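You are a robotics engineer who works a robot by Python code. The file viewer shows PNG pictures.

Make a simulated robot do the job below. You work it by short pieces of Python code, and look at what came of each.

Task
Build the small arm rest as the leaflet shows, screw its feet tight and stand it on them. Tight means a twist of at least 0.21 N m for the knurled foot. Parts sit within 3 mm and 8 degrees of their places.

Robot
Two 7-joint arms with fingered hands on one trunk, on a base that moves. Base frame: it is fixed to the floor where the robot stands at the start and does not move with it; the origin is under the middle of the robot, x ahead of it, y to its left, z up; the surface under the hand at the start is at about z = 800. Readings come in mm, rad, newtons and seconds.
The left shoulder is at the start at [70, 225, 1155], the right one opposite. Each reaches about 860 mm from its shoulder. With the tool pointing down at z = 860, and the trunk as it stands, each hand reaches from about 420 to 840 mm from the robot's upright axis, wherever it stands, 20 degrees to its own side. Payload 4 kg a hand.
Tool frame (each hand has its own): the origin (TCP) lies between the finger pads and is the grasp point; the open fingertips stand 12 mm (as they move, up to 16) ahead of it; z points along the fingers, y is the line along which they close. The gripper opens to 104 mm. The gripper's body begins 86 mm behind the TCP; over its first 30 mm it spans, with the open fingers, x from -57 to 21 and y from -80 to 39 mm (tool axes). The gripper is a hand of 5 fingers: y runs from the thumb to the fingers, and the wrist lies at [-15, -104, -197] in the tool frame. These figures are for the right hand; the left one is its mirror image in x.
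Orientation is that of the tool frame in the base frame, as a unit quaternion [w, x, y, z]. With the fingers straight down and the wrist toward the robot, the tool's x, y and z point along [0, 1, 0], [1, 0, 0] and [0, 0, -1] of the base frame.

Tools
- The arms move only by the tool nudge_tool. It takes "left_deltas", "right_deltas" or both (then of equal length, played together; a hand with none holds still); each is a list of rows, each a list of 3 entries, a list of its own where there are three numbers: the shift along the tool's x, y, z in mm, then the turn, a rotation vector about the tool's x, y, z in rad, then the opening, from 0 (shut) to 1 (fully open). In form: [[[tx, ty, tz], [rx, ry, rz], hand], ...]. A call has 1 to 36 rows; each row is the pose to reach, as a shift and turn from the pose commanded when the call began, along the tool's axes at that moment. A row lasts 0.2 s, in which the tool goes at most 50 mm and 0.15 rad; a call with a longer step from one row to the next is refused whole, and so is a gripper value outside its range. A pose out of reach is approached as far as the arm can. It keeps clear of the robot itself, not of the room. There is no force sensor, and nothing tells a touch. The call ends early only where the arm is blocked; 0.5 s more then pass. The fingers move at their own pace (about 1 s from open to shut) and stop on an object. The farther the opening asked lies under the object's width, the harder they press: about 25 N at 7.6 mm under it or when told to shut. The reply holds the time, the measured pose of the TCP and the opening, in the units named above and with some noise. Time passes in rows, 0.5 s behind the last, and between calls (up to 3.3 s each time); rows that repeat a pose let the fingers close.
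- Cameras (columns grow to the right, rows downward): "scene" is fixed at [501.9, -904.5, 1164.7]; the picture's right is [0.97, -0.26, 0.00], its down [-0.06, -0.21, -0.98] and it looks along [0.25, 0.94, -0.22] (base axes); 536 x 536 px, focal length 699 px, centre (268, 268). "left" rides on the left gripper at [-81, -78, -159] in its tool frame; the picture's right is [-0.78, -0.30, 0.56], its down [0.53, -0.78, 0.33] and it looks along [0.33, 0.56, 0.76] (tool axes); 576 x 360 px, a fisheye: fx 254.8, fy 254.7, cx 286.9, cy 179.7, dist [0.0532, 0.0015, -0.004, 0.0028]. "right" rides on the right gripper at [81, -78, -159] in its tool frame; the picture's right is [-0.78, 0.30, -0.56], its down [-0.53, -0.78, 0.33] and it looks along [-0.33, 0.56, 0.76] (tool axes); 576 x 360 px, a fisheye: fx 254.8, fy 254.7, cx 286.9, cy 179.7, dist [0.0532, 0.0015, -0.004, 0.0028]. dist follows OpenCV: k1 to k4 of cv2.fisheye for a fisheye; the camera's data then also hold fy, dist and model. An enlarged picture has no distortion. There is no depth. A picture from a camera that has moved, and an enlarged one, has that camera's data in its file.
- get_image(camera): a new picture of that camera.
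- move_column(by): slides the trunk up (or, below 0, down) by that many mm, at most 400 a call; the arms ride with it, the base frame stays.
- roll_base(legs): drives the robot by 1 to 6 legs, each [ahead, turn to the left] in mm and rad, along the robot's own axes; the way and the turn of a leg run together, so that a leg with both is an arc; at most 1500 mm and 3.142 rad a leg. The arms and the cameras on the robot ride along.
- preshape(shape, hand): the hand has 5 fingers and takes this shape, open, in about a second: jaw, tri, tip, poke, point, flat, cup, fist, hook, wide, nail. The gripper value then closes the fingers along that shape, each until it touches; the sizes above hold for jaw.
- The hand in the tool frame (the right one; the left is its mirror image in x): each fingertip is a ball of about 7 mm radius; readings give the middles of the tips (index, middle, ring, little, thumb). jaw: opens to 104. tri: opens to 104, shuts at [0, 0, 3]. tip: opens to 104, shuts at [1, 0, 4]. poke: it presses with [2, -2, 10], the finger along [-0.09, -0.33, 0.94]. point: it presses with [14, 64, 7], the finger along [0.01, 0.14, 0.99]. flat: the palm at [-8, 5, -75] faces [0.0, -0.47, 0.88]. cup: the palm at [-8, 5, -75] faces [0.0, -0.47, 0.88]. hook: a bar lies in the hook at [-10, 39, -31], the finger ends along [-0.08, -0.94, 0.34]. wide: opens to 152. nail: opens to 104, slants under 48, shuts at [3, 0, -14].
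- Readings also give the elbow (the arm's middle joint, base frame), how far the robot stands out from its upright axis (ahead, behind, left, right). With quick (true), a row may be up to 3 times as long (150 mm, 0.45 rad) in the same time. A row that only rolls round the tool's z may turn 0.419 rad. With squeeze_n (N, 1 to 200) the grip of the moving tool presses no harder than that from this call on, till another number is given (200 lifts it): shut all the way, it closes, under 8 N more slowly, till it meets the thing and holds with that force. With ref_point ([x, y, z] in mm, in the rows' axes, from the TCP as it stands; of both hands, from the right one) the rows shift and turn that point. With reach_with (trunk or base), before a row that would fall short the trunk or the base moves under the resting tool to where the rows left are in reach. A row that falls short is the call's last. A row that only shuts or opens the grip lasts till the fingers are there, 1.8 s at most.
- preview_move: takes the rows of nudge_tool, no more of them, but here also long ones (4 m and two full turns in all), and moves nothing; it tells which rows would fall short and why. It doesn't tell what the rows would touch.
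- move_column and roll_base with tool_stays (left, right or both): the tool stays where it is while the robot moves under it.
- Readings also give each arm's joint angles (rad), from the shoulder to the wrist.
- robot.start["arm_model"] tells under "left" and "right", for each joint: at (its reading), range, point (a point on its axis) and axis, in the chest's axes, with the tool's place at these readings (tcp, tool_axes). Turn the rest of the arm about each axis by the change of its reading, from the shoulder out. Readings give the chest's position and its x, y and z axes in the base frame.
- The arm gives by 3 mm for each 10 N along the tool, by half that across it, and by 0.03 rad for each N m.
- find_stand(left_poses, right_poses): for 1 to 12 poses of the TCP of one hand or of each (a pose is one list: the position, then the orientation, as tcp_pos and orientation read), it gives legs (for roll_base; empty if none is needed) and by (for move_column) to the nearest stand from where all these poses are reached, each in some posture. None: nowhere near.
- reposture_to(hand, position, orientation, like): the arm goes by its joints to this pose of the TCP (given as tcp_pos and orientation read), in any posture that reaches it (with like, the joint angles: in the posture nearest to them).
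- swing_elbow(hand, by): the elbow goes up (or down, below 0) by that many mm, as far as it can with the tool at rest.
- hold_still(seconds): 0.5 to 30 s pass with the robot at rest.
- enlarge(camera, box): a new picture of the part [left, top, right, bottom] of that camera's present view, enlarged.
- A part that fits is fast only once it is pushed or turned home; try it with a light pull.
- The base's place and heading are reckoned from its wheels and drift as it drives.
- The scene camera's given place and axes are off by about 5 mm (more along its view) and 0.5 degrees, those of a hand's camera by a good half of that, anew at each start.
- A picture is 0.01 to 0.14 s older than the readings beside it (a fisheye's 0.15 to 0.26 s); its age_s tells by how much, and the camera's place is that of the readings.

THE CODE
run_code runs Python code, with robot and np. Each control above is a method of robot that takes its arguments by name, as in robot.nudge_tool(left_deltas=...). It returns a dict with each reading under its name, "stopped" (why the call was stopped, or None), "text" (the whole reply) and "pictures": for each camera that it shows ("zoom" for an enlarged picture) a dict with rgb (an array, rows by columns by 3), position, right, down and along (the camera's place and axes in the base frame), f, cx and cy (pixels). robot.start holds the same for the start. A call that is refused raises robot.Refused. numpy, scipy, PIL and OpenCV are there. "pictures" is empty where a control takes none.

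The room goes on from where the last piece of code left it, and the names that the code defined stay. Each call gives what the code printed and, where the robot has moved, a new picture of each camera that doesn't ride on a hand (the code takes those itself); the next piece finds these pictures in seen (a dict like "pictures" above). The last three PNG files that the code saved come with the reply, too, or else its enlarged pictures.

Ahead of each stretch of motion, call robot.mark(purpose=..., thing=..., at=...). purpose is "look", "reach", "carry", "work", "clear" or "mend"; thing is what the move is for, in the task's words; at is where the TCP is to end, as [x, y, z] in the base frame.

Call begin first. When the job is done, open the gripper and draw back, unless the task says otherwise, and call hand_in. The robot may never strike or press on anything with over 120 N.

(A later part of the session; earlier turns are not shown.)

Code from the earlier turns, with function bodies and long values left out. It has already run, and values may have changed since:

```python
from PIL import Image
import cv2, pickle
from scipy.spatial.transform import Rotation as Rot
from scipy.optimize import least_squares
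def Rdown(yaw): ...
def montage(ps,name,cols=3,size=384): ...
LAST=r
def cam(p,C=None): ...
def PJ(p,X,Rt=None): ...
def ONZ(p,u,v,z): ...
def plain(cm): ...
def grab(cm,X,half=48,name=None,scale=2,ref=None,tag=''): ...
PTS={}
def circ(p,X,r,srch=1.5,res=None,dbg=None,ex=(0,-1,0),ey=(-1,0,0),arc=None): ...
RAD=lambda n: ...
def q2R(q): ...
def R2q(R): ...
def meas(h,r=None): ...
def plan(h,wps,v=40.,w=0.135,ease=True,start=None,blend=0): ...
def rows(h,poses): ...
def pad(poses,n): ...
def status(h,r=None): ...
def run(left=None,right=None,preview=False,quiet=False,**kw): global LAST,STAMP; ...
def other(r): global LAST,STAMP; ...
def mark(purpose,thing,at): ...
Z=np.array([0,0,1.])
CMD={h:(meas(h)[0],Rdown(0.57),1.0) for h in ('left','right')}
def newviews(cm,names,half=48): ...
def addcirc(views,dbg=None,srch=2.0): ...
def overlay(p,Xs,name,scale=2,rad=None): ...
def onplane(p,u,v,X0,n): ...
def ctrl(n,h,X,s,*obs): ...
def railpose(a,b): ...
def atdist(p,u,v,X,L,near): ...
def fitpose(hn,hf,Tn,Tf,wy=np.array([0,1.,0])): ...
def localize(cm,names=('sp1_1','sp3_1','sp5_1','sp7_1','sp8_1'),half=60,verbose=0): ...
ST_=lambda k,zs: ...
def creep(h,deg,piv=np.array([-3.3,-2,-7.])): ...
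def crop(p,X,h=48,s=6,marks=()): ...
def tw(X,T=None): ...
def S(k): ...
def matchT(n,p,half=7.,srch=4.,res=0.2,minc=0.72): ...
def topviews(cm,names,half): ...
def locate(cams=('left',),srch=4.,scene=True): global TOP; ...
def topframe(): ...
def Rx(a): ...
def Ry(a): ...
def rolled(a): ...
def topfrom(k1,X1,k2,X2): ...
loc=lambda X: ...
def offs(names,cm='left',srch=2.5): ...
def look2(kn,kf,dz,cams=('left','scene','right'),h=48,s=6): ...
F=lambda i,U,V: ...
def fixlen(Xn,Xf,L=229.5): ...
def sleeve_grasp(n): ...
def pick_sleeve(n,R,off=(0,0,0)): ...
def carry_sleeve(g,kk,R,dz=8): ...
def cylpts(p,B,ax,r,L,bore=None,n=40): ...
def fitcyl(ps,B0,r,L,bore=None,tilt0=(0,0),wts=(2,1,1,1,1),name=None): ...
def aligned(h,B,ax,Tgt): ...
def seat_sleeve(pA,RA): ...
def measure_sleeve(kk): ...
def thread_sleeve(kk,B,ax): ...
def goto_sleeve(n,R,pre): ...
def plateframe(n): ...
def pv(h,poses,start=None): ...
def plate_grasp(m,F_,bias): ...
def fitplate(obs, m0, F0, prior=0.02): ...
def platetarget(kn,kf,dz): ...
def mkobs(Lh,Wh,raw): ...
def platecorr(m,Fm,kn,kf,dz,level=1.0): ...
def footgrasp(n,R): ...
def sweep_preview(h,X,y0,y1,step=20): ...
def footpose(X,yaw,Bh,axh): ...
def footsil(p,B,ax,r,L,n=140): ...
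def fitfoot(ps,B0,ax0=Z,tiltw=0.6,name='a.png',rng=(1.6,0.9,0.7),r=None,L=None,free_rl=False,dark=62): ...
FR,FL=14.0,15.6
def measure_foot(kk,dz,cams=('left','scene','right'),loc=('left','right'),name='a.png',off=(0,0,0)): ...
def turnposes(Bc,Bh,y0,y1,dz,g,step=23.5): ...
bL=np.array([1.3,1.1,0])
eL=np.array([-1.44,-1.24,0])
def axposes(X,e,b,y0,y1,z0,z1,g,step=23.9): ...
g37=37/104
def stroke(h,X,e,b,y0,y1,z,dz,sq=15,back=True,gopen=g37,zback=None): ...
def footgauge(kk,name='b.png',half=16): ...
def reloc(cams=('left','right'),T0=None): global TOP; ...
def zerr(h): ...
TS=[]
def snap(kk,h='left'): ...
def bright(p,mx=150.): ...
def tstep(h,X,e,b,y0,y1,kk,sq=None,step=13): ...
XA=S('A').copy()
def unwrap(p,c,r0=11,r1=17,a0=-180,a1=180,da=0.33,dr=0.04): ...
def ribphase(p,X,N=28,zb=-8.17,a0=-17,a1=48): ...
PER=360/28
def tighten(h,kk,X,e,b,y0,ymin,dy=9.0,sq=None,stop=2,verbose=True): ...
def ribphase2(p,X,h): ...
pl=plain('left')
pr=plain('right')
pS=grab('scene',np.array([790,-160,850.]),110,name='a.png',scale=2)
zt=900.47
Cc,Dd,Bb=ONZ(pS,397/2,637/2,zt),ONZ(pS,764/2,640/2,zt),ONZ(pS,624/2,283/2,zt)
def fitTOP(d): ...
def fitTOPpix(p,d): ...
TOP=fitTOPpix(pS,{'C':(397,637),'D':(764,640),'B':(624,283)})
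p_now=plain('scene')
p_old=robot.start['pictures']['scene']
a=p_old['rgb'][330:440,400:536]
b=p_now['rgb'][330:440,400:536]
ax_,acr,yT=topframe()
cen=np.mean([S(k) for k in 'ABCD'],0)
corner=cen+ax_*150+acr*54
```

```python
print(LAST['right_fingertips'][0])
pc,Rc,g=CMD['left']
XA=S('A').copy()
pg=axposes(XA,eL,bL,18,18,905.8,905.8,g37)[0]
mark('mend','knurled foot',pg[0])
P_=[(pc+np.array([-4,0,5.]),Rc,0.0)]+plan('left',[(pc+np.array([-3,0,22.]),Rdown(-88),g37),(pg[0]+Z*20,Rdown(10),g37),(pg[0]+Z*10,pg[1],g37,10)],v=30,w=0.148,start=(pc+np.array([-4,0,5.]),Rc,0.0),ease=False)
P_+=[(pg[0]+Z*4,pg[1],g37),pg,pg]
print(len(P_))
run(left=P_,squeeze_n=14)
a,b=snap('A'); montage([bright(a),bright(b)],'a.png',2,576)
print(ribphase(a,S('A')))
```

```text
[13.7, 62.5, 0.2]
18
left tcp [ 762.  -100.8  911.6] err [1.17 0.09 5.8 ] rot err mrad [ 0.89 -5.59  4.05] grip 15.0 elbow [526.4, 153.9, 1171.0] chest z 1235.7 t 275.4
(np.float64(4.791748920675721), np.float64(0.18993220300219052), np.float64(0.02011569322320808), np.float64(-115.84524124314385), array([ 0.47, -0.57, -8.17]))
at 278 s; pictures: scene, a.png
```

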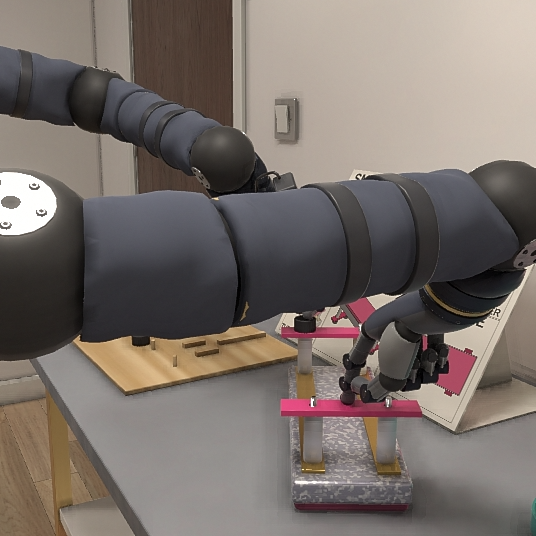

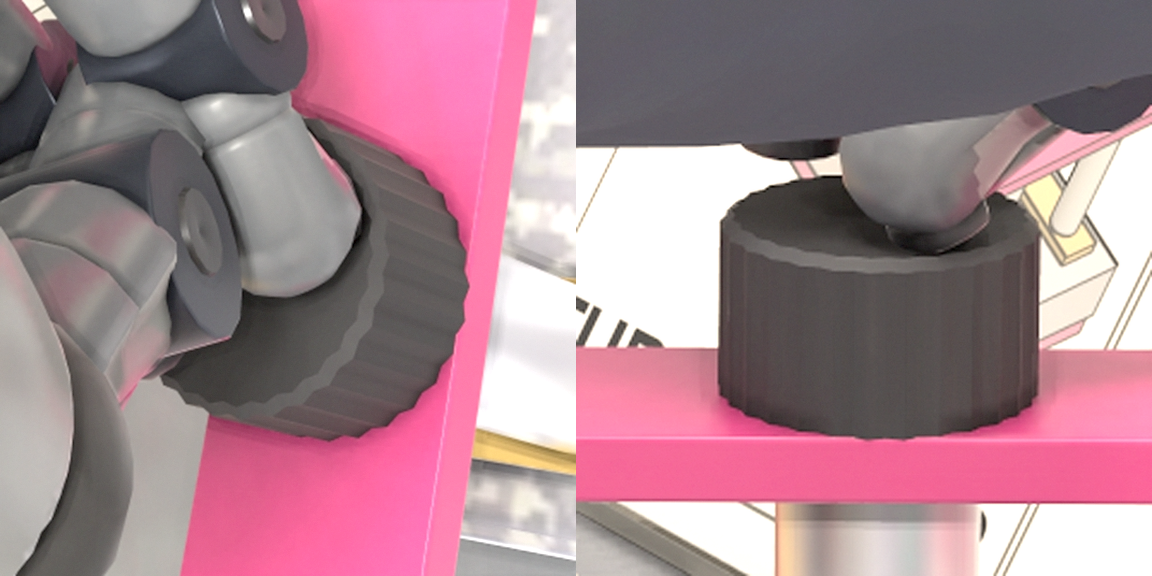

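```python
print(LAST['text'])
print(P_[-1][2],P_[3][2],CMD['left'][2])
pl=plain('left'); Image.fromarray(pl['rgb']).resize((1152,720),Image.LANCZOS).save('l.png')
pR_=grab('right',S('A')+25*Z,30,name='r.png',scale=2)
```

```text
time_s: 275.4
left_tcp_pos: [762.0, -100.8, 911.6]
left_orientation: [0.002, 0.586, 0.81, 0.002]
left_grip_width: 15.0
left_shape: tri
left_fingertips: [[-6.1, 0.0, -4.1], [9.5, -0.7, -8.0], [25.1, -7.3, -55.4], [36.0, -8.5, -62.8], [-0.8, 12.0, -8.9]]
left_joint angles: [1.389, 0.321, -1.71, 1.504, 0.744, -1.377, 1.66]
left_elbow: [526.4, 153.9, 1171.0]
right_tcp_pos: [752.5, -387.5, 896.8]
right_orientation: [0.001, -0.041, 0.999, 0.004]
right_grip_width: 0.1
right_shape: point
right_fingertips: [[14.9, 63.4, 0.4], [-10.3, -6.5, -57.0], [-25.0, -9.5, -63.4], [-37.3, -10.5, -67.2], [17.9, 30.1, -26.7]]
right_joint angles: [0.981, 0.548, -0.764, 0.974, 1.55, -1.548, -1.435]
right_elbow: [468.7, -537.4, 1085.8]
left joints allow a turn about the tool's z of: [2.443, -1.571]
trunk travel left (down, up): [-730.0, 210.0]
robot x, y, heading: [146.7, -157.1, 0.01]
stands out: [670.0, 270.0, 379.0, 462.0]
chest position: [147.1, -158.1, 1235.7]
chest axes: [[1.0, 0.0092, 0.0008], [-0.0092, 1.0, 0.0], [-0.0008, 0.0, 1.0]]
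0.3557692307692308 0.3557692307692308 0.3557692307692308
at 281 s; pictures: l.png, r.png
```

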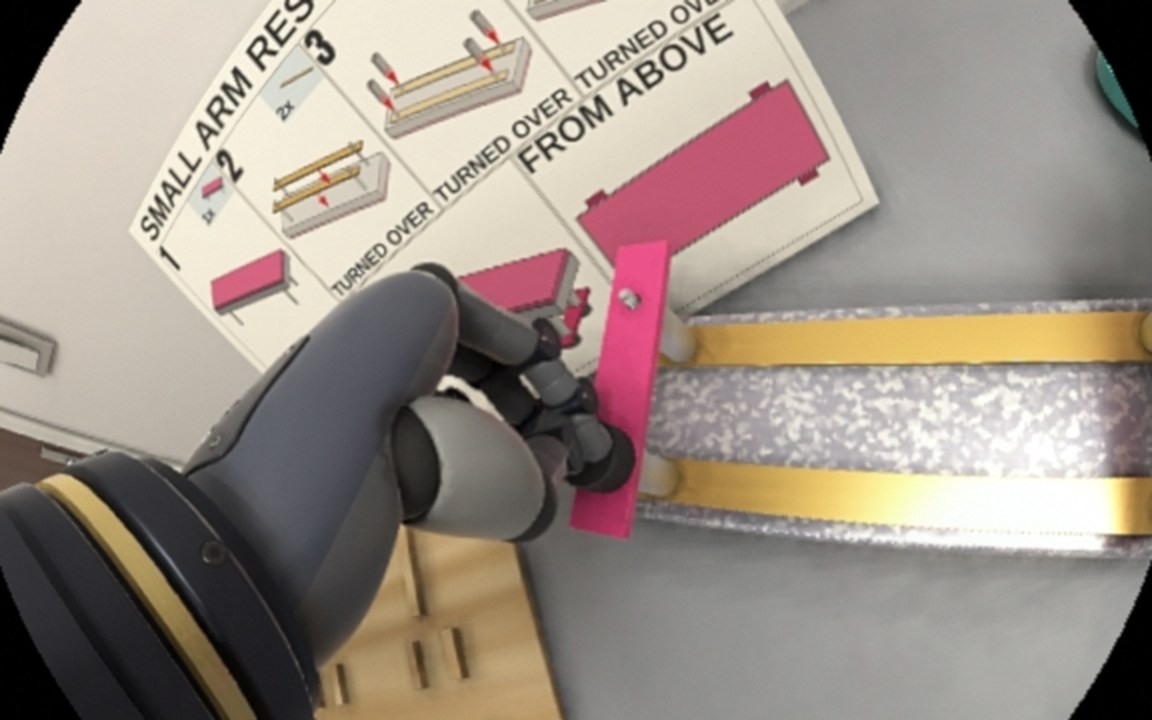

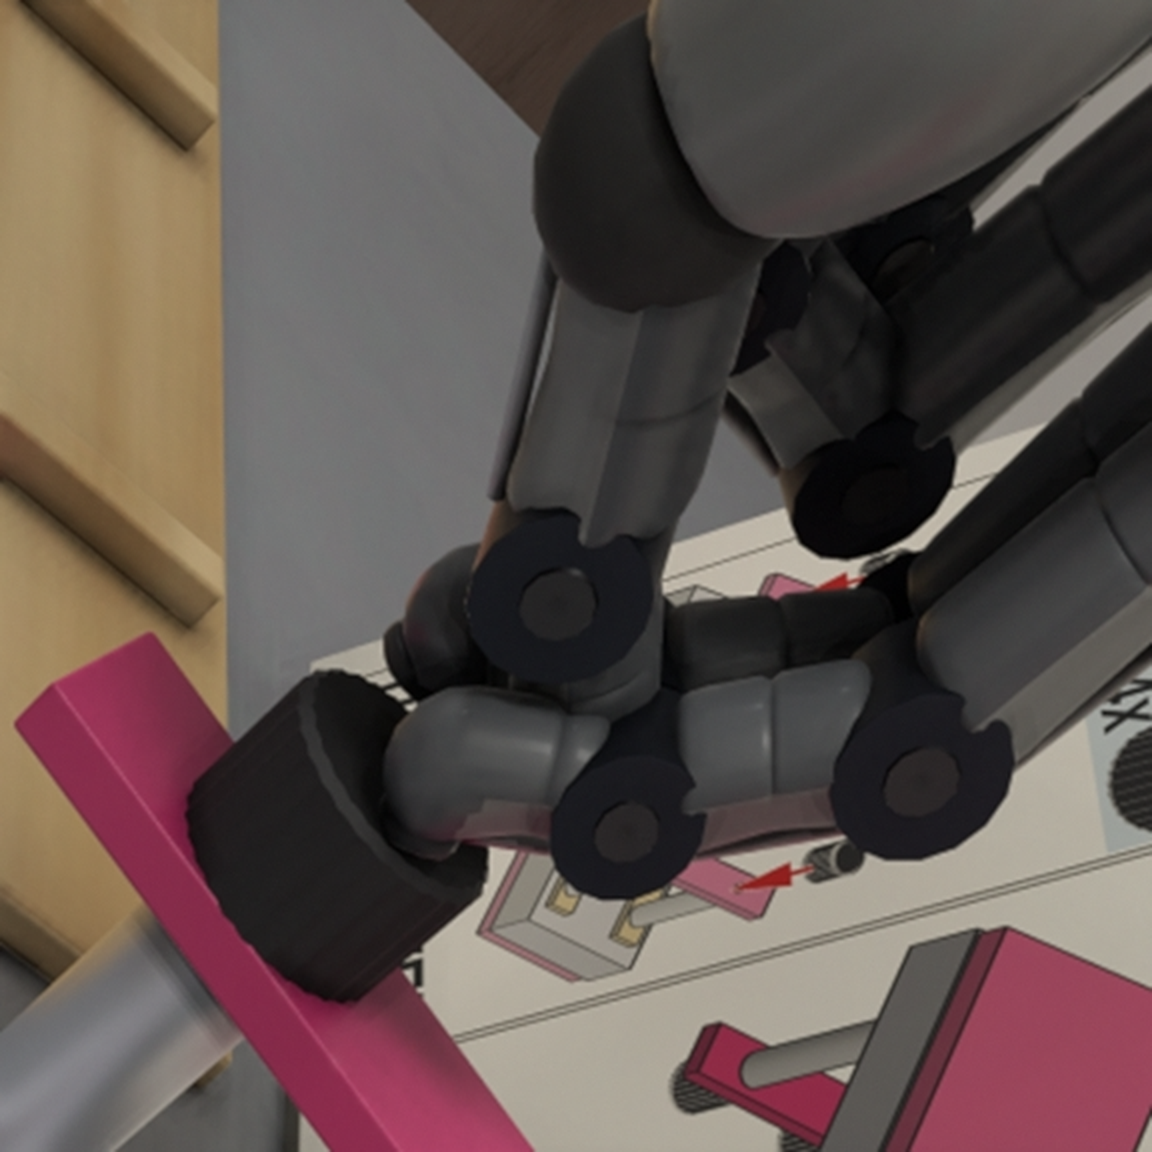

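```python
pc,Rc,g=CMD['left']
run(left=[(pc+Z*12,Rc,g),(pc+Z*26,Rc,g),(pc+Z*26,Rc,0.8),(pc+Z*26,Rc,0.8)],squeeze_n=14)
print(LAST['left_fingertips'])
pl=plain('left'); Image.fromarray(pl['rgb']).resize((1152,720),Image.LANCZOS).save('l.png')
```

```text
left tcp [ 760.5 -101.6  933. ] err [-0.33 -0.71  1.2 ] rot err mrad [2.79 0.44 2.43] grip 86.3 elbow [530.9, 160.1, 1183.6] chest z 1235.6 t 285.2
[[-8.4, 47.7, 4.5], [8.9, 49.2, 5.7], [25.1, -7.3, -55.4], [36.0, -8.5, -62.8], [-0.3, -49.4, 3.2]]
at 285 s; pictures: scene, l.png
```

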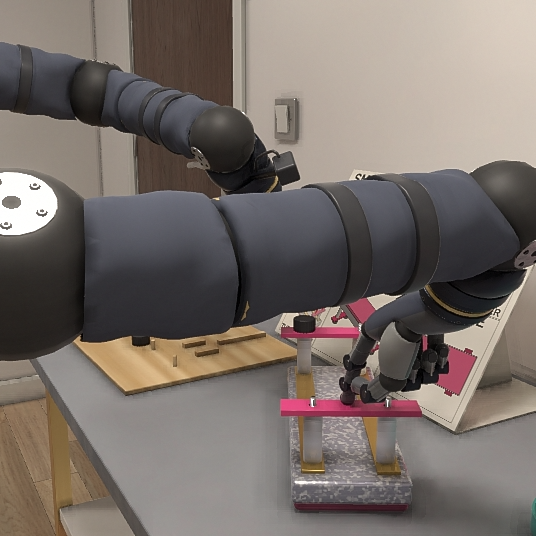

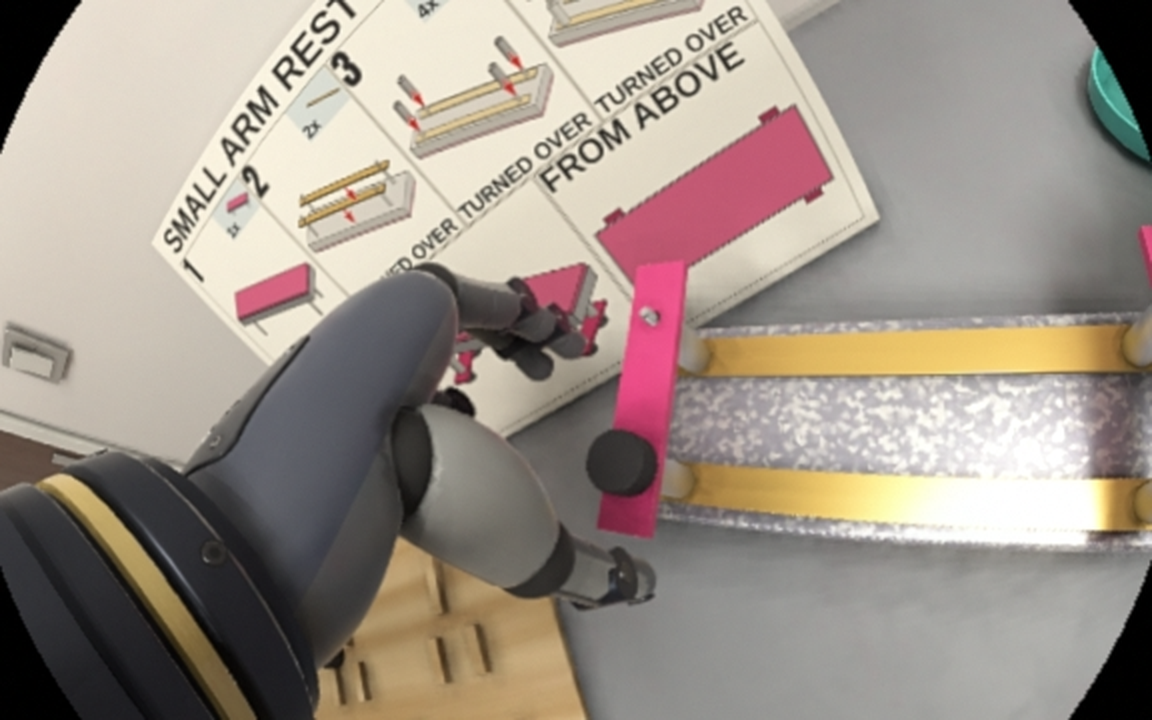

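```python
reloc()
XA=S('A').copy()
g42=42/104
pg=axposes(XA,eL,bL,18,18,905.6,905.6,g42)[0]
run(left=[(pg[0]+Z*20,pg[1],0.6),(pg[0]+Z*13,pg[1],g42),(pg[0]+Z*6,pg[1],g42),pg,pg],squeeze_n=14)
assert LAST['left_grip_width']>36 and abs(meas('left')[0][2]-905.6)<3.5
run(left=[(pg[0],pg[1],0.0),(pg[0],pg[1],0.0)]); print(LAST['left_fingertips'])
piv=(S('C')+S('D'))/2
P_=[]
for a in np.radians([0.5,1.5,3,4.7,6.4,7.9,9,9.5,9.5]):
    Rz_=Rot.from_rotvec([0,0,a]).as_matrix(); P_.append((piv+Rz_@(pg[0]-piv),Rz_@pg[1],0.0))
mark('mend','arm rest top',P_[-1][0])
run(left=P_)
TOP=fitTOP({k:piv+Rot.from_rotvec([0,0,np.radians(9.3)]).apply(S(k)-piv) for k in 'ABCD'})
reloc()
print({k:np.round(S(k),1) for k in 'ABCD'},topframe()[2],LAST['left_fingertips'])
a,b=snap('A'); montage([bright(a),bright(b)],'a.png',2,576)
```

```text
top [ 42.66 -10.6  -87.87] n {'scene': 15} rms 0.14 cam []
top [ 42.67 -10.61 -87.98] n {'scene': 15, 'left': 28, 'right': 33} rms 0.5 cam [ 0.07 -0.17 -0.68 -0.77  0.23  2.19 -2.47  0.62 -0.1   0.04  2.07  0.57]
left tcp [ 760.1 -101.4  906.2] err [-0.74 -0.47  0.6 ] rot err mrad [2.79 0.44 2.43] grip 41.3 elbow [530.5, 157.2, 1173.3] chest z 1236.8 t 286.7
left tcp [ 760.4 -101.5  906.4] err [-0.44 -0.57  0.8 ] rot err mrad [2.79 0.44 2.43] grip 21.8 elbow [530.5, 157.2, 1173.3] chest z 1236.8 t 288.6
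[[-8.9, 16.9, 4.0], [9.0, 18.6, 3.1], [24.7, -7.7, -62.8], [35.6, -7.1, -67.8], [0.2, -17.8, 3.1]]
left tcp [723.4 -99.5 906.3] err [0.92 0.11 0.7 ] rot err mrad [1.04 1.71 1.41] grip 22.7 elbow [529.0, 155.8, 1164.3] chest z 1236.8 t 290.9
top [23.07 -7.56 58.63] n {'scene': 13} rms 0.18 cam []
top [23.08 -7.57 58.59] n {'scene': 15, 'left': 28, 'right': 44} rms 0.41 cam [-0.69  0.43  0.57 -0.37  0.82  2.98 -1.38  1.03 -0.23  0.63  1.29 -0.54]
{'A': array([723. , -99.4, 900.5]), 'B': array([ 792.2, -107.7,  900.5]), 'C': array([ 695.9, -327.2,  900.5]), 'D': array([ 765.3, -335.2,  900.5])} -6.767095577768671 [[-8.1, 17.1, 2.6], [9.0, 18.6, 3.1], [25.3, -4.0, -65.6], [36.7, -5.5, -71.0], [-0.1, -17.2, 2.4]]
at 291 s; pictures: scene, a.png
```

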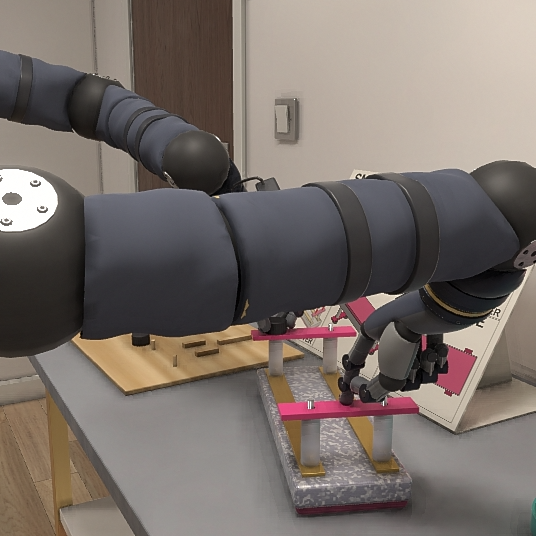

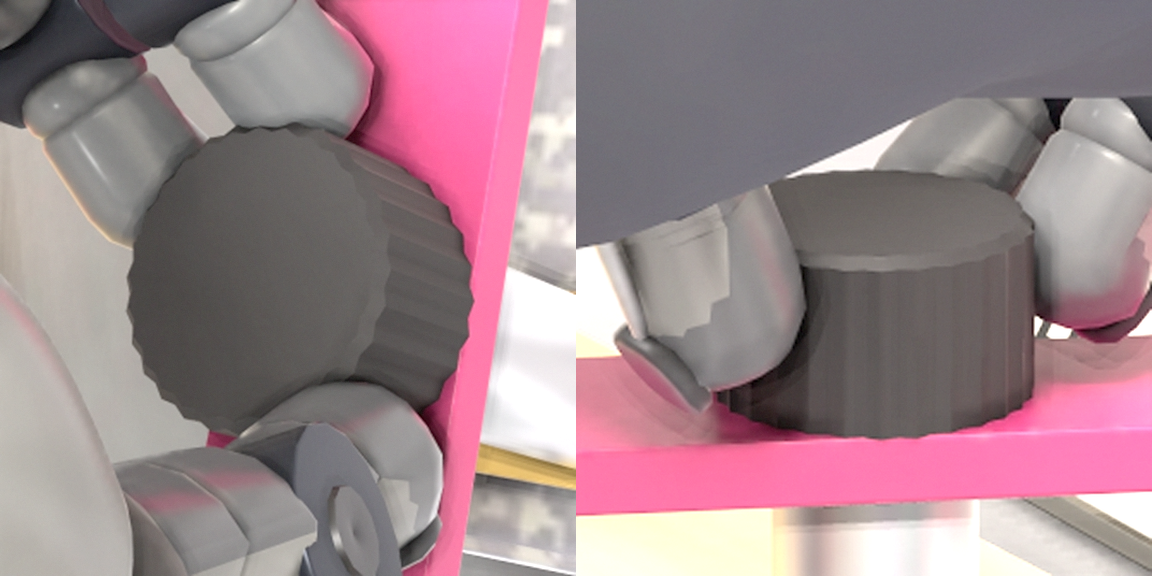

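```python
def footinhand(a,kk,h):
    ph,am,rs,az,c=ribphase2(a,S(kk),h); tp,tR=meas(h)[:2]
    R_,t_=cam(a); cw=S(kk)+c
    # direction of the foot's base from the camera, in camera-fixed (tool) axes, scaled to the nominal camera offset
    d=tR.T@(cw-t_); off=np.array([-81. if h=='left' else 81,-78,-159]); return ph,am,rs,(d+off)
def tighten(h,kk,X,e,b,y0,ymin,dy=8.0,sq=30,stop=2):
    a=grab(h,S(kk),32); ph0,am,rs,f0=footinhand(a,kk,h); y=y0; n=0; log=[]
    print('start zerr %.1f'%zerr(h),np.round(f0,1))
    while y-dy>=ymin-0.01:
        z=CMD[h][0][2]; P_=axposes(X,e,b,y,y-dy,z,z,0.0,step=10); y-=dy
        run(**{h:P_*3},quiet=True,squeeze_n=sq)
        a,b_=snap(kk,h); ph,am,rs,f=footinhand(a,kk,h)
        turned=((ph0-ph)+2.4)%PER-2.4; ph0=ph; ft=LAST[h+'_fingertips']
        log.append((y,turned,zerr(h)))
        print('yaw %.0f turned %.1f/%.0f zerr %.1f amp %.2f'%(y,turned,dy,zerr(h),am),'foot',np.round(f-f0,1),[ft[i] for i in (0,1,4)],np.round(meas(h)[0]-CMD[h][0],1))
        if am<0.14 or rs>0.1 or abs(f[0]-f0[0])>2.5 or abs(ft[0][1]-ft[1][1])>5: print('grip creeps: stop'); break
        n=n+1 if turned<0.35*dy else 0
        if n>=stop: break
    return y,log
pr_,Rr_,gr_=CMD['right']; pc,Rc,g=CMD['left']
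mark('work','knurled foot',pc)
run(left=[(pc,Rc,0.0)]*3,right=[(pr_-2*Z,Rr_,gr_),(pr_-4*Z,Rr_,gr_),(pr_-4*Z,Rr_,gr_)],squeeze_n=30)
print(LAST['right_fingertips'][0],LAST['left_fingertips'])
XA=pc+Rc@bL+eL; XA[2]=900.47; print(XA,S('A'))
n0=len(TS)
y,log=tighten('left','A',XA,eL,bL,27.5,-5)
locate(())
montage([bright(x) for t in TS[-2:] for x in t],'a.png',2,576)
```

```text
left tcp [722.9 -99.2 906.2] err [0.42 0.41 0.6 ] rot err mrad [1.04 1.71 1.41] grip 21.8 elbow [527.3, 154.2, 1165.0] chest z 1236.9 t 292.0
right tcp [ 752.3 -387.8  894.1] err [-0.28  0.31  4.2 ] rot err mrad [17.89  2.78  2.76] grip 0.0 elbow [471.4, -538.4, 1084.3] chest z 1236.9 t 292.0
[14.0, 63.1, -0.5] [[-9.2, 17.7, 2.7], [9.0, 18.6, 3.1], [25.3, -4.0, -65.6], [36.7, -5.5, -71.0], [-0.2, -16.1, 2.4]]
[721.41 -99.19 900.47] [722.99 -99.37 900.47]
start zerr 1.4 [-1.6  0.  11.7]
yaw 20 turned 0.1/8 zerr 5.1 amp 0.19 foot [-0.2  0.3  0. ] [[-9.2, 17.7, 2.7], [9.0, 18.6, 3.1], [-2.0, -16.2, 2.8]] [-0.9  0.9  0.3]
yaw 12 turned 0.3/8 zerr 9.0 amp 0.19 foot [-1.8  0.3  0.7] [[-9.2, 17.7, 2.7], [9.2, 17.1, 3.4], [-4.6, -15.3, 2.2]] [0.4 1.6 0.9]
top [22.84 -7.57 60.12] n {'scene': 15} rms 0.12 cam []
at 294 s; pictures: scene, a.png
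```

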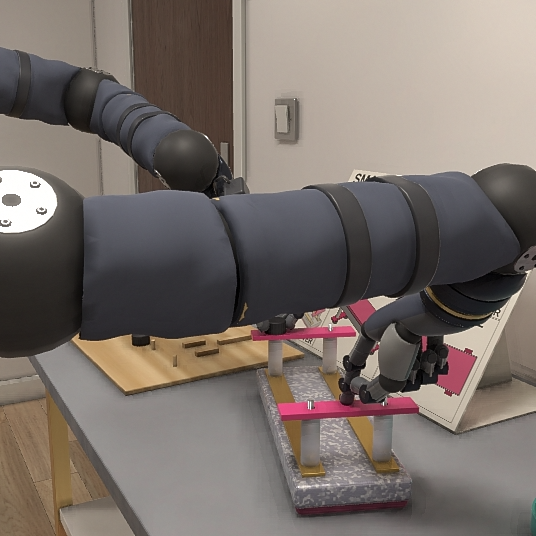

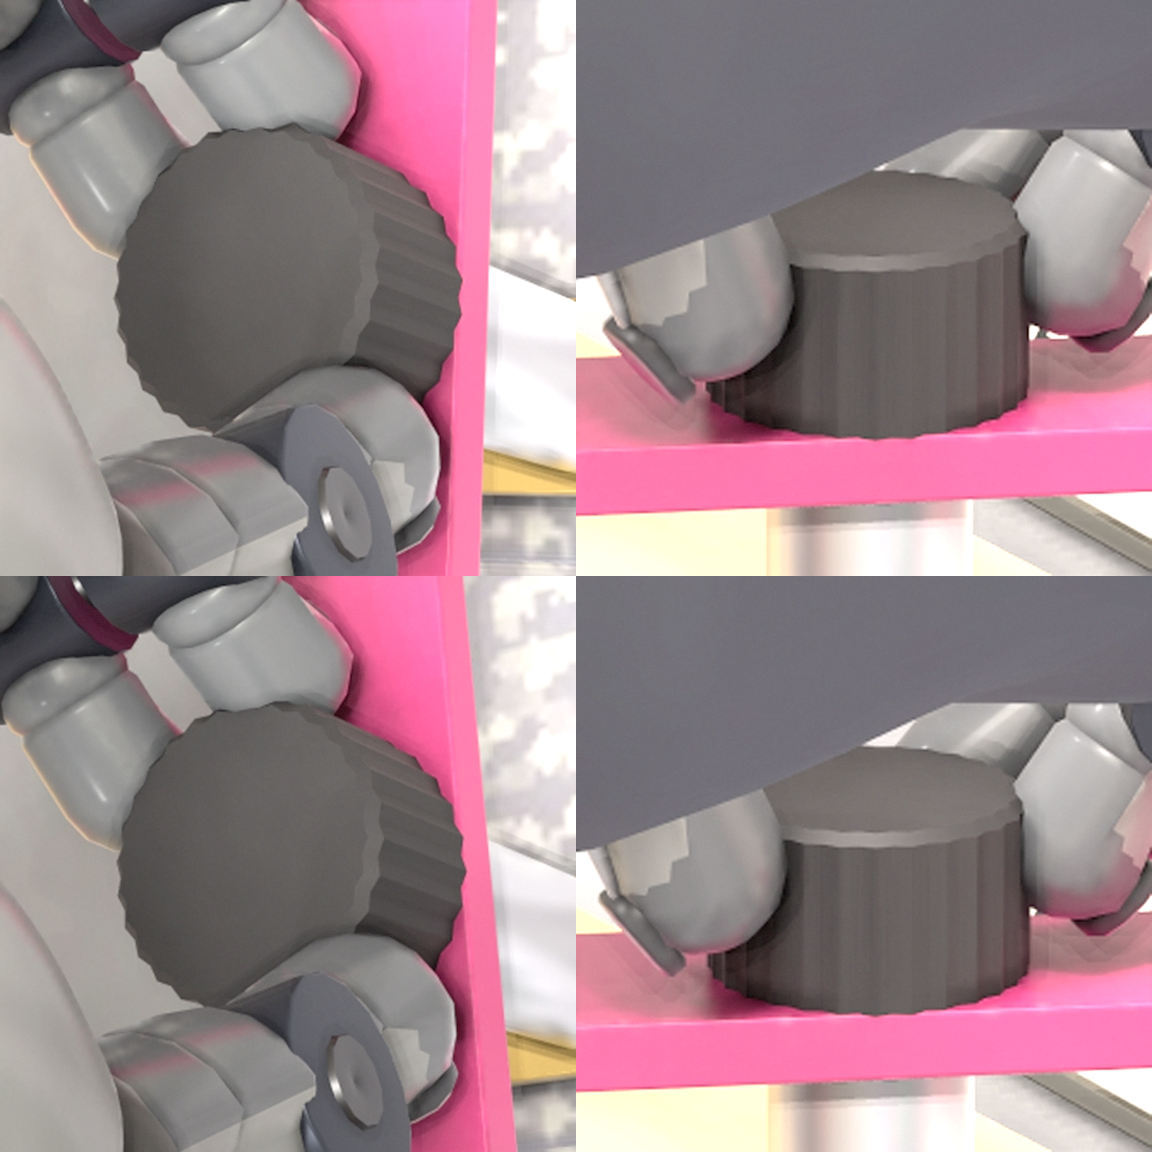

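```python
y,log=tighten('left','A',XA,eL,bL,11.5,3.5)
locate(())
montage([bright(x) for t in TS[-2:] for x in t],'a.png',2,576)
```

```text
start zerr 9.0 [-3.4  0.4 12.5]
yaw 4 turned 0.1/8 zerr 13.9 amp 0.19 foot [-1.6 -0.3 -1. ] [[-8.1, 18.8, 4.4], [9.2, 17.1, 3.4], [-1.5, -15.4, 2.2]] [0.4 3.6 1. ]
top [22.95 -7.74 59.47] n {'scene': 15} rms 0.12 cam []
at 295 s; pictures: scene, a.png
```

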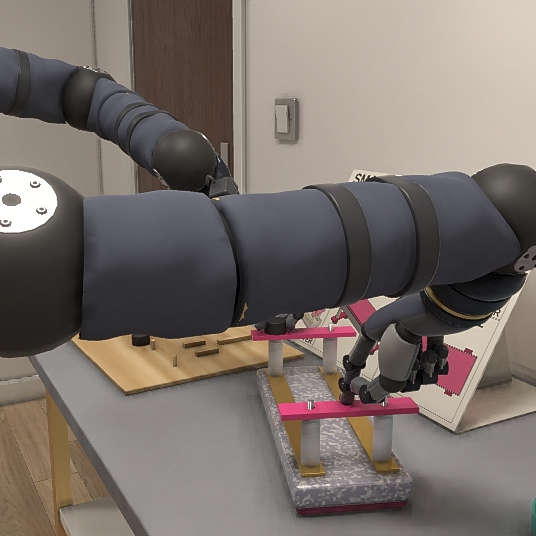

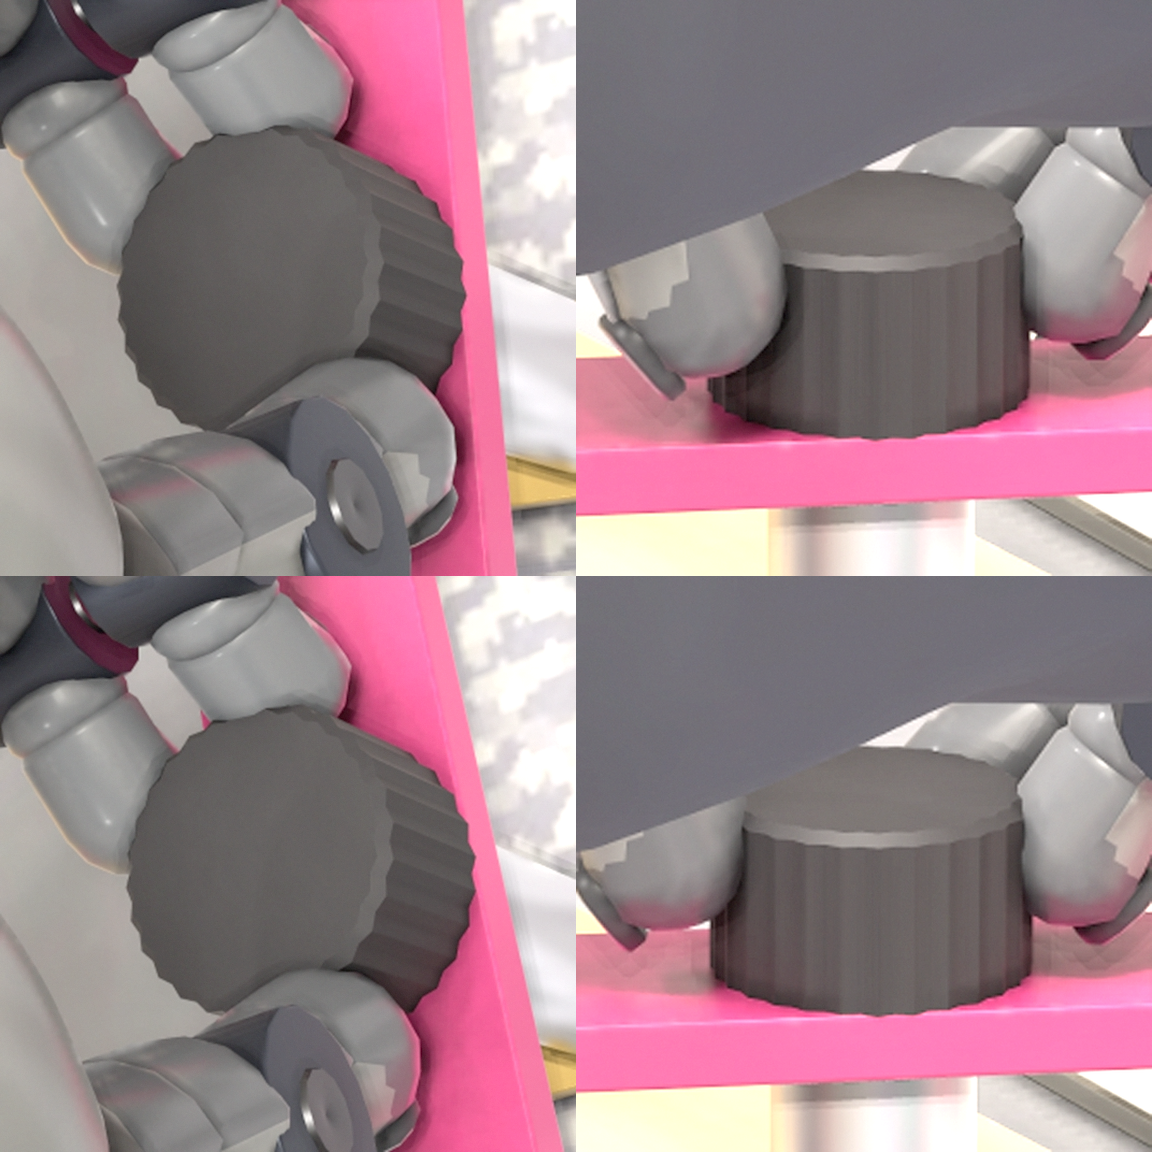

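```python
pc,Rc,g=CMD['left']
g40=40/104
mark('clear','knurled foot',pc+Z*30)
run(left=[(pc,Rc,g40),(pc+Z*10,Rc,g40),(pc+Z*26,Rc,g40)],squeeze_n=10)
assert LAST['left_grip_width']>35
def goto_foot(n,yaw,via):
    R=Rdown(yaw); gf=PTS[n]+np.array([0.9,0.9,0]); gf[2]=821.6
    mark('reach','knurled foot',gf)
    P_=plan('left',[(np.array(v,float),R_,g40) for v,R_ in via]+[(gf+np.array([8,-10,65.]),R,g40),(gf+Z*21,R,g40,20)],v=46,blend=1.0)
    run(left=P_+[P_[-1]])
    pL=grab('left',PTS[n]-8*Z,40)
    B0=PTS[n].copy(); B0[2]=808.2
    ph,am,rs,az,c=ribphase(pL,B0,zb=0,a0=-35,a1=35)
    print('seen offset',np.round(c,2),'amp',round(am,2),'res',round(rs,2))
    overlay(pL,[B0+c+FL*Z,B0+c],'a.png',1)
    return gf,R,c
gf,RF,c=goto_foot('f2',20,[((690,-60,940),Rdown(8))])
```

```text
left tcp [721.7 -98.  932.9] err [-0.14  1.31  1.3 ] rot err mrad [ 4.2   1.54 -1.7 ] grip 39.0 elbow [519.0, 196.4, 1194.5] chest z 1233.1 t 297.5
left tcp [572.8 143.4 843.9] err [-0.64 -0.65  1.3 ] rot err mrad [-4.42  0.66 -0.87] grip 39.0 elbow [343.2, 368.0, 1181.0] chest z 1233.0 t 300.0
seen offset [0.51 0.68 0.  ] amp 0.19 res 0.02
at 300 s; pictures: scene, a.png
```

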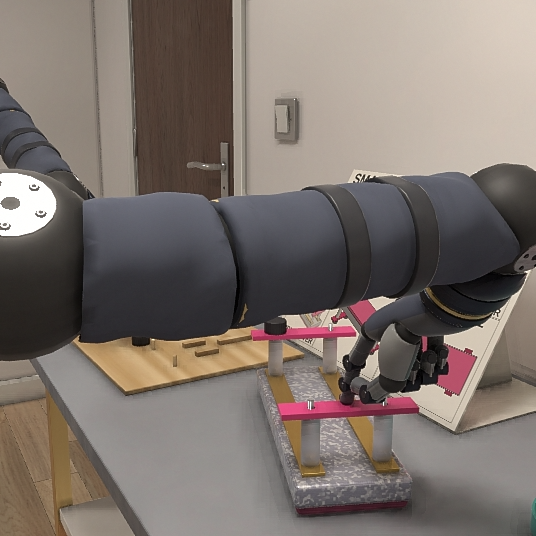

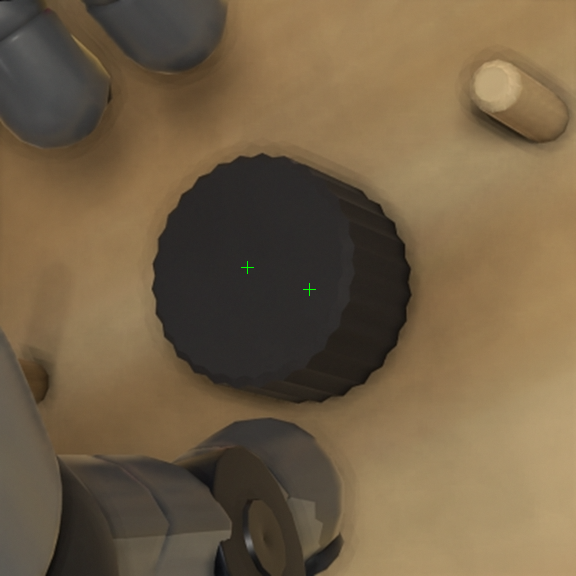

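```python
def pick_foot(gf,R,c):
    g=gf+np.array([c[0],c[1],0])*0.6
    P_=plan('left',[(g,R,35/104)],v=10,ease=False)
    run(left=P_+[(g,R,0.0)],squeeze_n=10); print([LAST['left_fingertips'][i] for i in (0,1,4)]); return g
def carry_foot(g,R,kk,yaw,via,dz=5.0,hb=12.2):
    T=axposes(S(kk),eL*0.5,bL*0.7,yaw,yaw,0,0,0.0)[0]; pT=T[0]; pT[2]=900.47+dz+hb
    mark('carry','knurled foot',pT-Z*(dz+4))
    P_=plan('left',[(g+Z*16,R,0.0,10),(g+np.array([12,-12,90.]),R,0.0,35)]+[(np.array(v,float),R_,0.0) for v,R_ in via]+[(pT+np.array([-4,4,20.]),T[1],0.0),(pT,T[1],0.0,9)],v=44,blend=0.8)
    run(left=P_+[P_[-1]]*2)
g=pick_foot(gf,RF,c)
carry_foot(g,RF,'B',76,[((720,0,950),Rdown(55))])
reloc()
B,ax=measure_foot('B',6,loc=None)
```

```text
left tcp [572.4 144.3 823.2] err [-1.35 -0.16  1.6 ] rot err mrad [-1.64  1.15 -0.87] grip 22.5 elbow [348.9, 361.3, 1172.5] chest z 1232.7 t 302.5
[[-9.0, 16.9, 3.9], [7.9, 16.9, 3.3], [-0.5, -19.8, 3.1]]
left tcp [ 791.7 -107.1  919.4] err [-1.72  1.04  1.73] rot err mrad [-3.48  4.46 -2.38] grip 22.8 elbow [533.1, 10.5, 1166.5] chest z 1235.7 t 306.1
top [23.01 -7.63 59.81] n {'scene': 15} rms 0.2 cam []
top [23.02 -7.61 59.93] n {'scene': 16, 'left': 8, 'right': 47} rms 0.52 cam [-0.54 -0.6  -0.4  -0.83  0.46  1.73 -2.45  0.5   0.01  1.2   1.28 -0.72]
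n [76, 83, 97] med res 0.2 r,L [14.  15.6]
bottom [-0.61 -0.58  4.49] tilt deg [-3.5  -0.57]
at 306 s; pictures: scene, a.png
```

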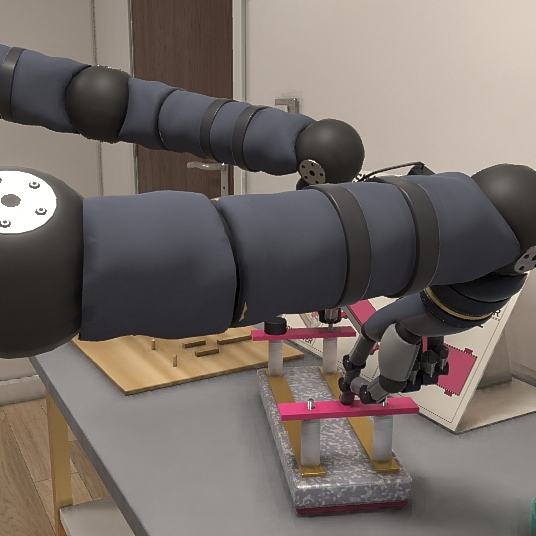

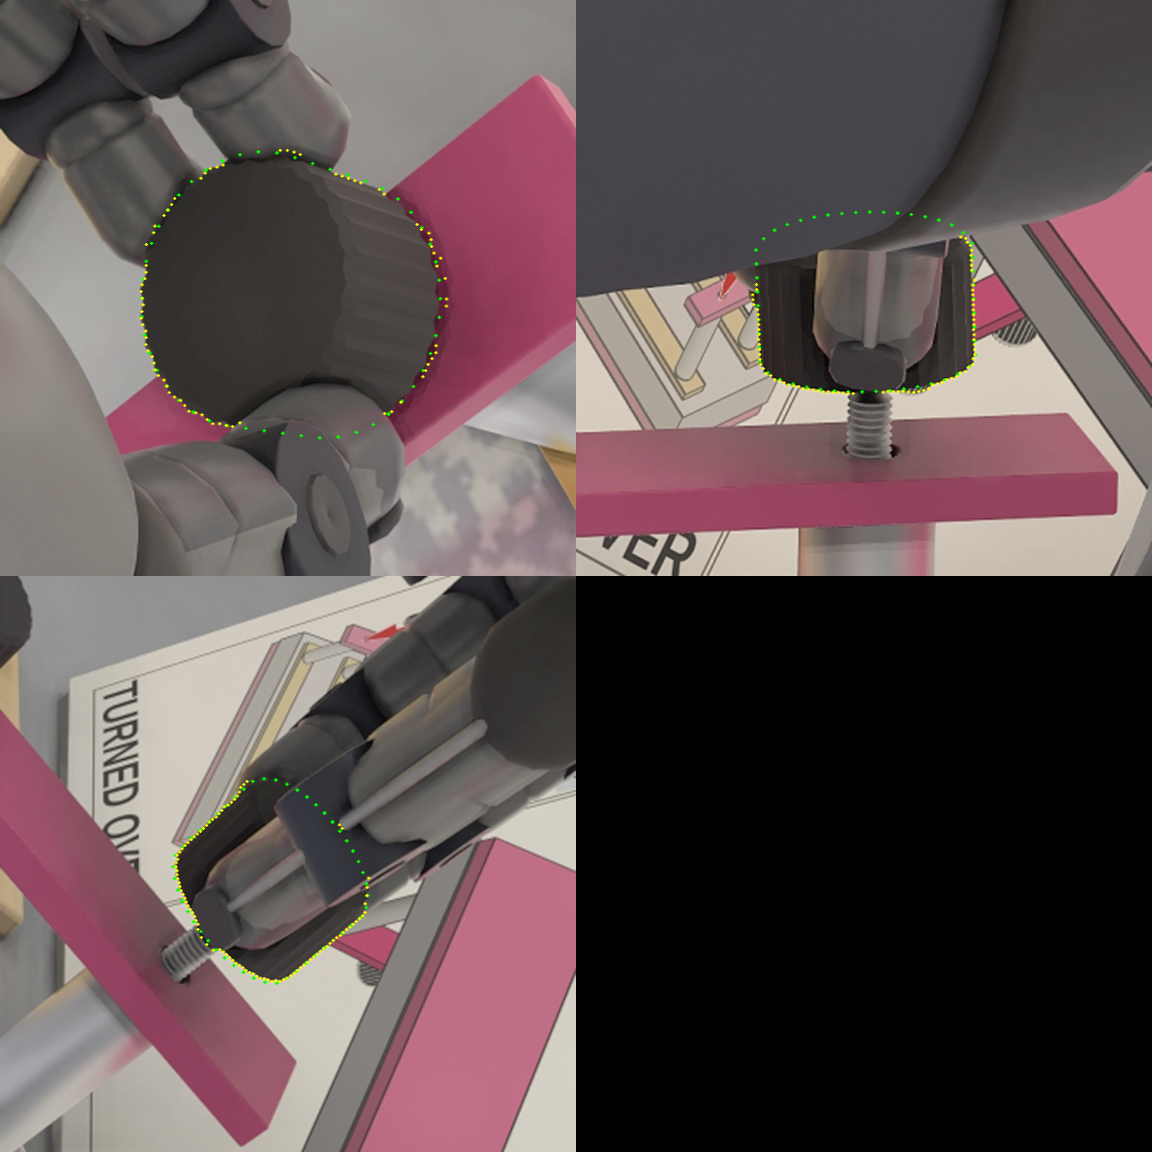

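```python
def seat_foot(kk,B,ax,yaw,h='left'):
    axm=Z+0.7*(ax-Z); axm/=np.linalg.norm(axm)
    pA,RA=aligned(h,B,axm,S(kk))
    pc,Rc,_=CMD[h]; Bh_=RA.T@(S(kk)-pA); R0=Rdown(yaw); pU=S(kk)-R0@Bh_
    mark('work','knurled foot',pU-Z*4.8)
    run(**{h:[(pA+dz*Z,RA,0.0) for dz in (3,1.5,0,-1.5,-3)]+[(pU-4.0*Z,R0,0.0),(pU-4.8*Z,R0,0.0),(pU-4.8*Z,R0,0.0)]})
    return pU-4.8*Z
p0_=seat_foot('B',B,ax,76)
_=footgauge('B')
print(p0_, axposes(S('B'),eL,bL,76,76,0,0,0)[0][0])
```

```text
left tcp [ 794.  -106.3  909.9] err [-0.03  1.27  1.52] rot err mrad [ 0.24  1.99 -4.36] grip 22.7 elbow [534.4, 6.4, 1164.7] chest z 1235.8 t 307.7
px per mm 24.4
[ 794.03 -107.57  908.38] [ 794.46 -107.78    0.  ]
at 308 s; pictures: scene, b.png
```

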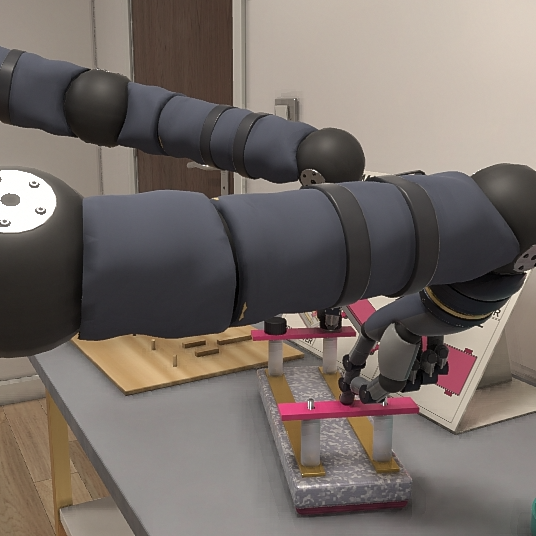

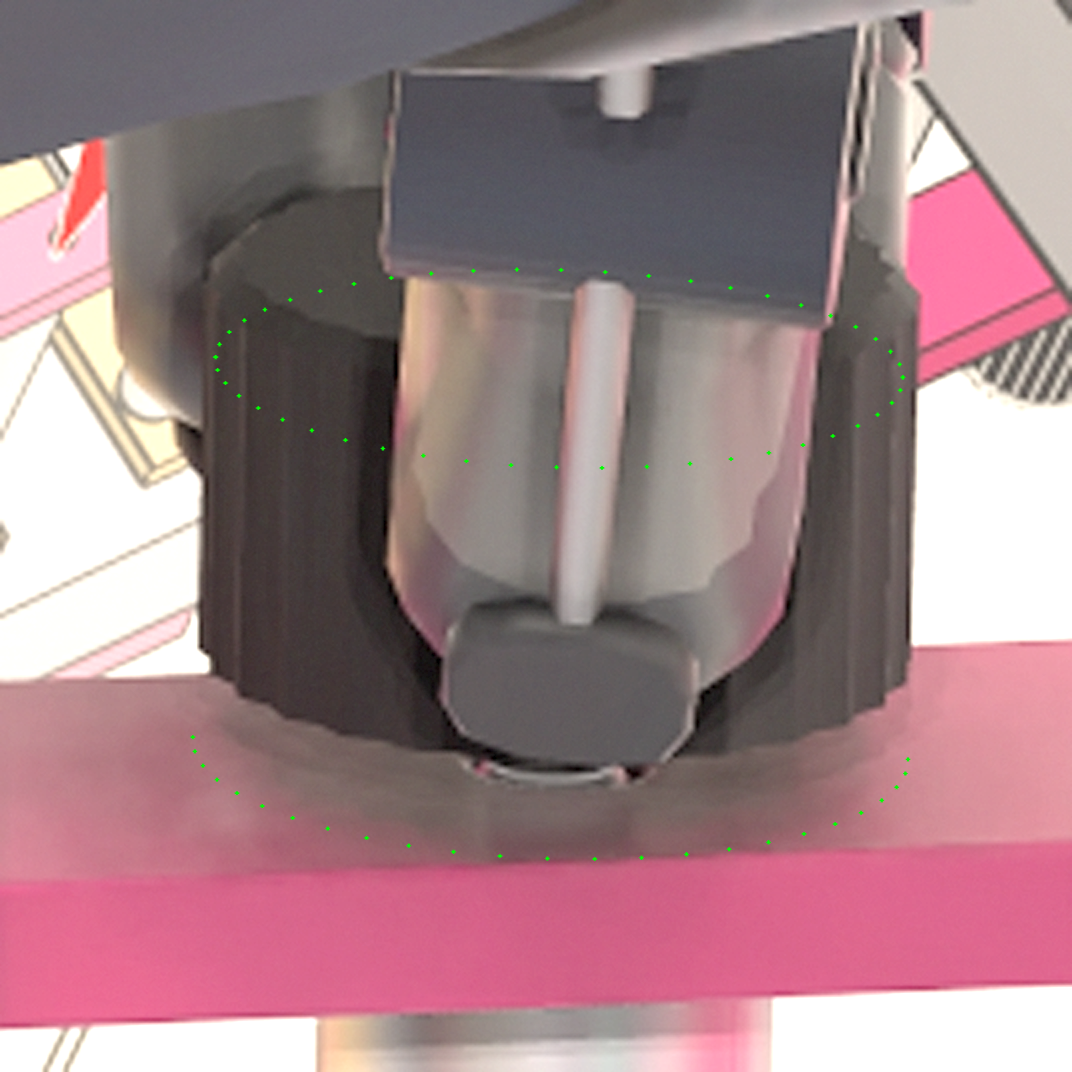

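```python
def windback(h,kk,e,b,y1,y0,z1,z0,gopen=g37):
    pc,Rc,g=CMD[h]
    P_=[(pc,Rc,gopen)]+axposes(S(kk),e,b,y1,y0,z1,z0,gopen)
    run(**{h:P_+[P_[-1]]},quiet=True); assert LAST[h+'_grip_width']>32
def turn(h,kk,e,b,y0,y1,z0,z1,sq=14,close=True,step=23.9):
    pc,Rc,g=CMD[h]
    P_=([(pc,Rc,0.0)] if close else [])+axposes(S(kk),e,b,y0,y1,z0,z1,0.0,step=step)
    run(**{h:P_+[P_[-1]]},squeeze_n=sq,quiet=True)
    ft=LAST[h+'_fingertips']; print('  turned to',y1,'err',np.round(meas(h)[0]-CMD[h][0],1),'zerr %.1f'%zerr(h),'grip',LAST[h+'_grip_width'],[ft[i] for i in (0,1,4)],'elbow z',LAST[h+'_elbow'][2])
    assert 15<LAST[h+'_grip_width']<26 and abs(ft[0][1]-ft[1][1])<6
zof=lambda gap:905.4+0.9*max(gap,0)
gap=4.1
turn('left','B',eL,bL,76,-82,908.4,907.8,sq=12,close=False,step=18); gap-=158/360
windback('left','B',eL,bL,-82,84,907.8,zof(gap)); locate((),srch=6)
for i in range(2):
    turn('left','B',eL,bL,84,-82,zof(gap),zof(gap)-0.4); gap-=166/360
    windback('left','B',eL,bL,-82,84,CMD['left'][0][2],zof(gap)); locate((),srch=6)
print('gap',gap); _=footgauge('B')
```

```text
turned to -82 err [-1.2 -0.6  1.6] zerr 2.6 grip 22.3 [[-8.2, 16.1, 4.6], [8.4, 16.9, 3.2], [0.2, -17.8, 2.2]] elbow z 1157.8
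top [21.94 -7.71 67.46] n {'scene': 15} rms 0.13 cam []
Traceback (most recent call last):
  File "code159", line 17, in <module>
    turn('left','B',eL,bL,84,-82,zof(gap),zof(gap)-0.4); gap-=166/360
    ~~~~^^^^^^^^^^^^^^^^^^^^^^^^^^^^^^^^^^^^^^^^^^^^^^^
  File "code159", line 9, in turn
    run(**{h:P_+[P_[-1]]},squeeze_n=sq,quiet=True)
    ~~~^^^^^^^^^^^^^^^^^^^^^^^^^^^^^^^^^^^^^^^^^^^
Refused: row 2 steps farther than a row can; nothing moved
at 314 s; pictures: scene, 1494_zoom.png, 1495_zoom.png
```

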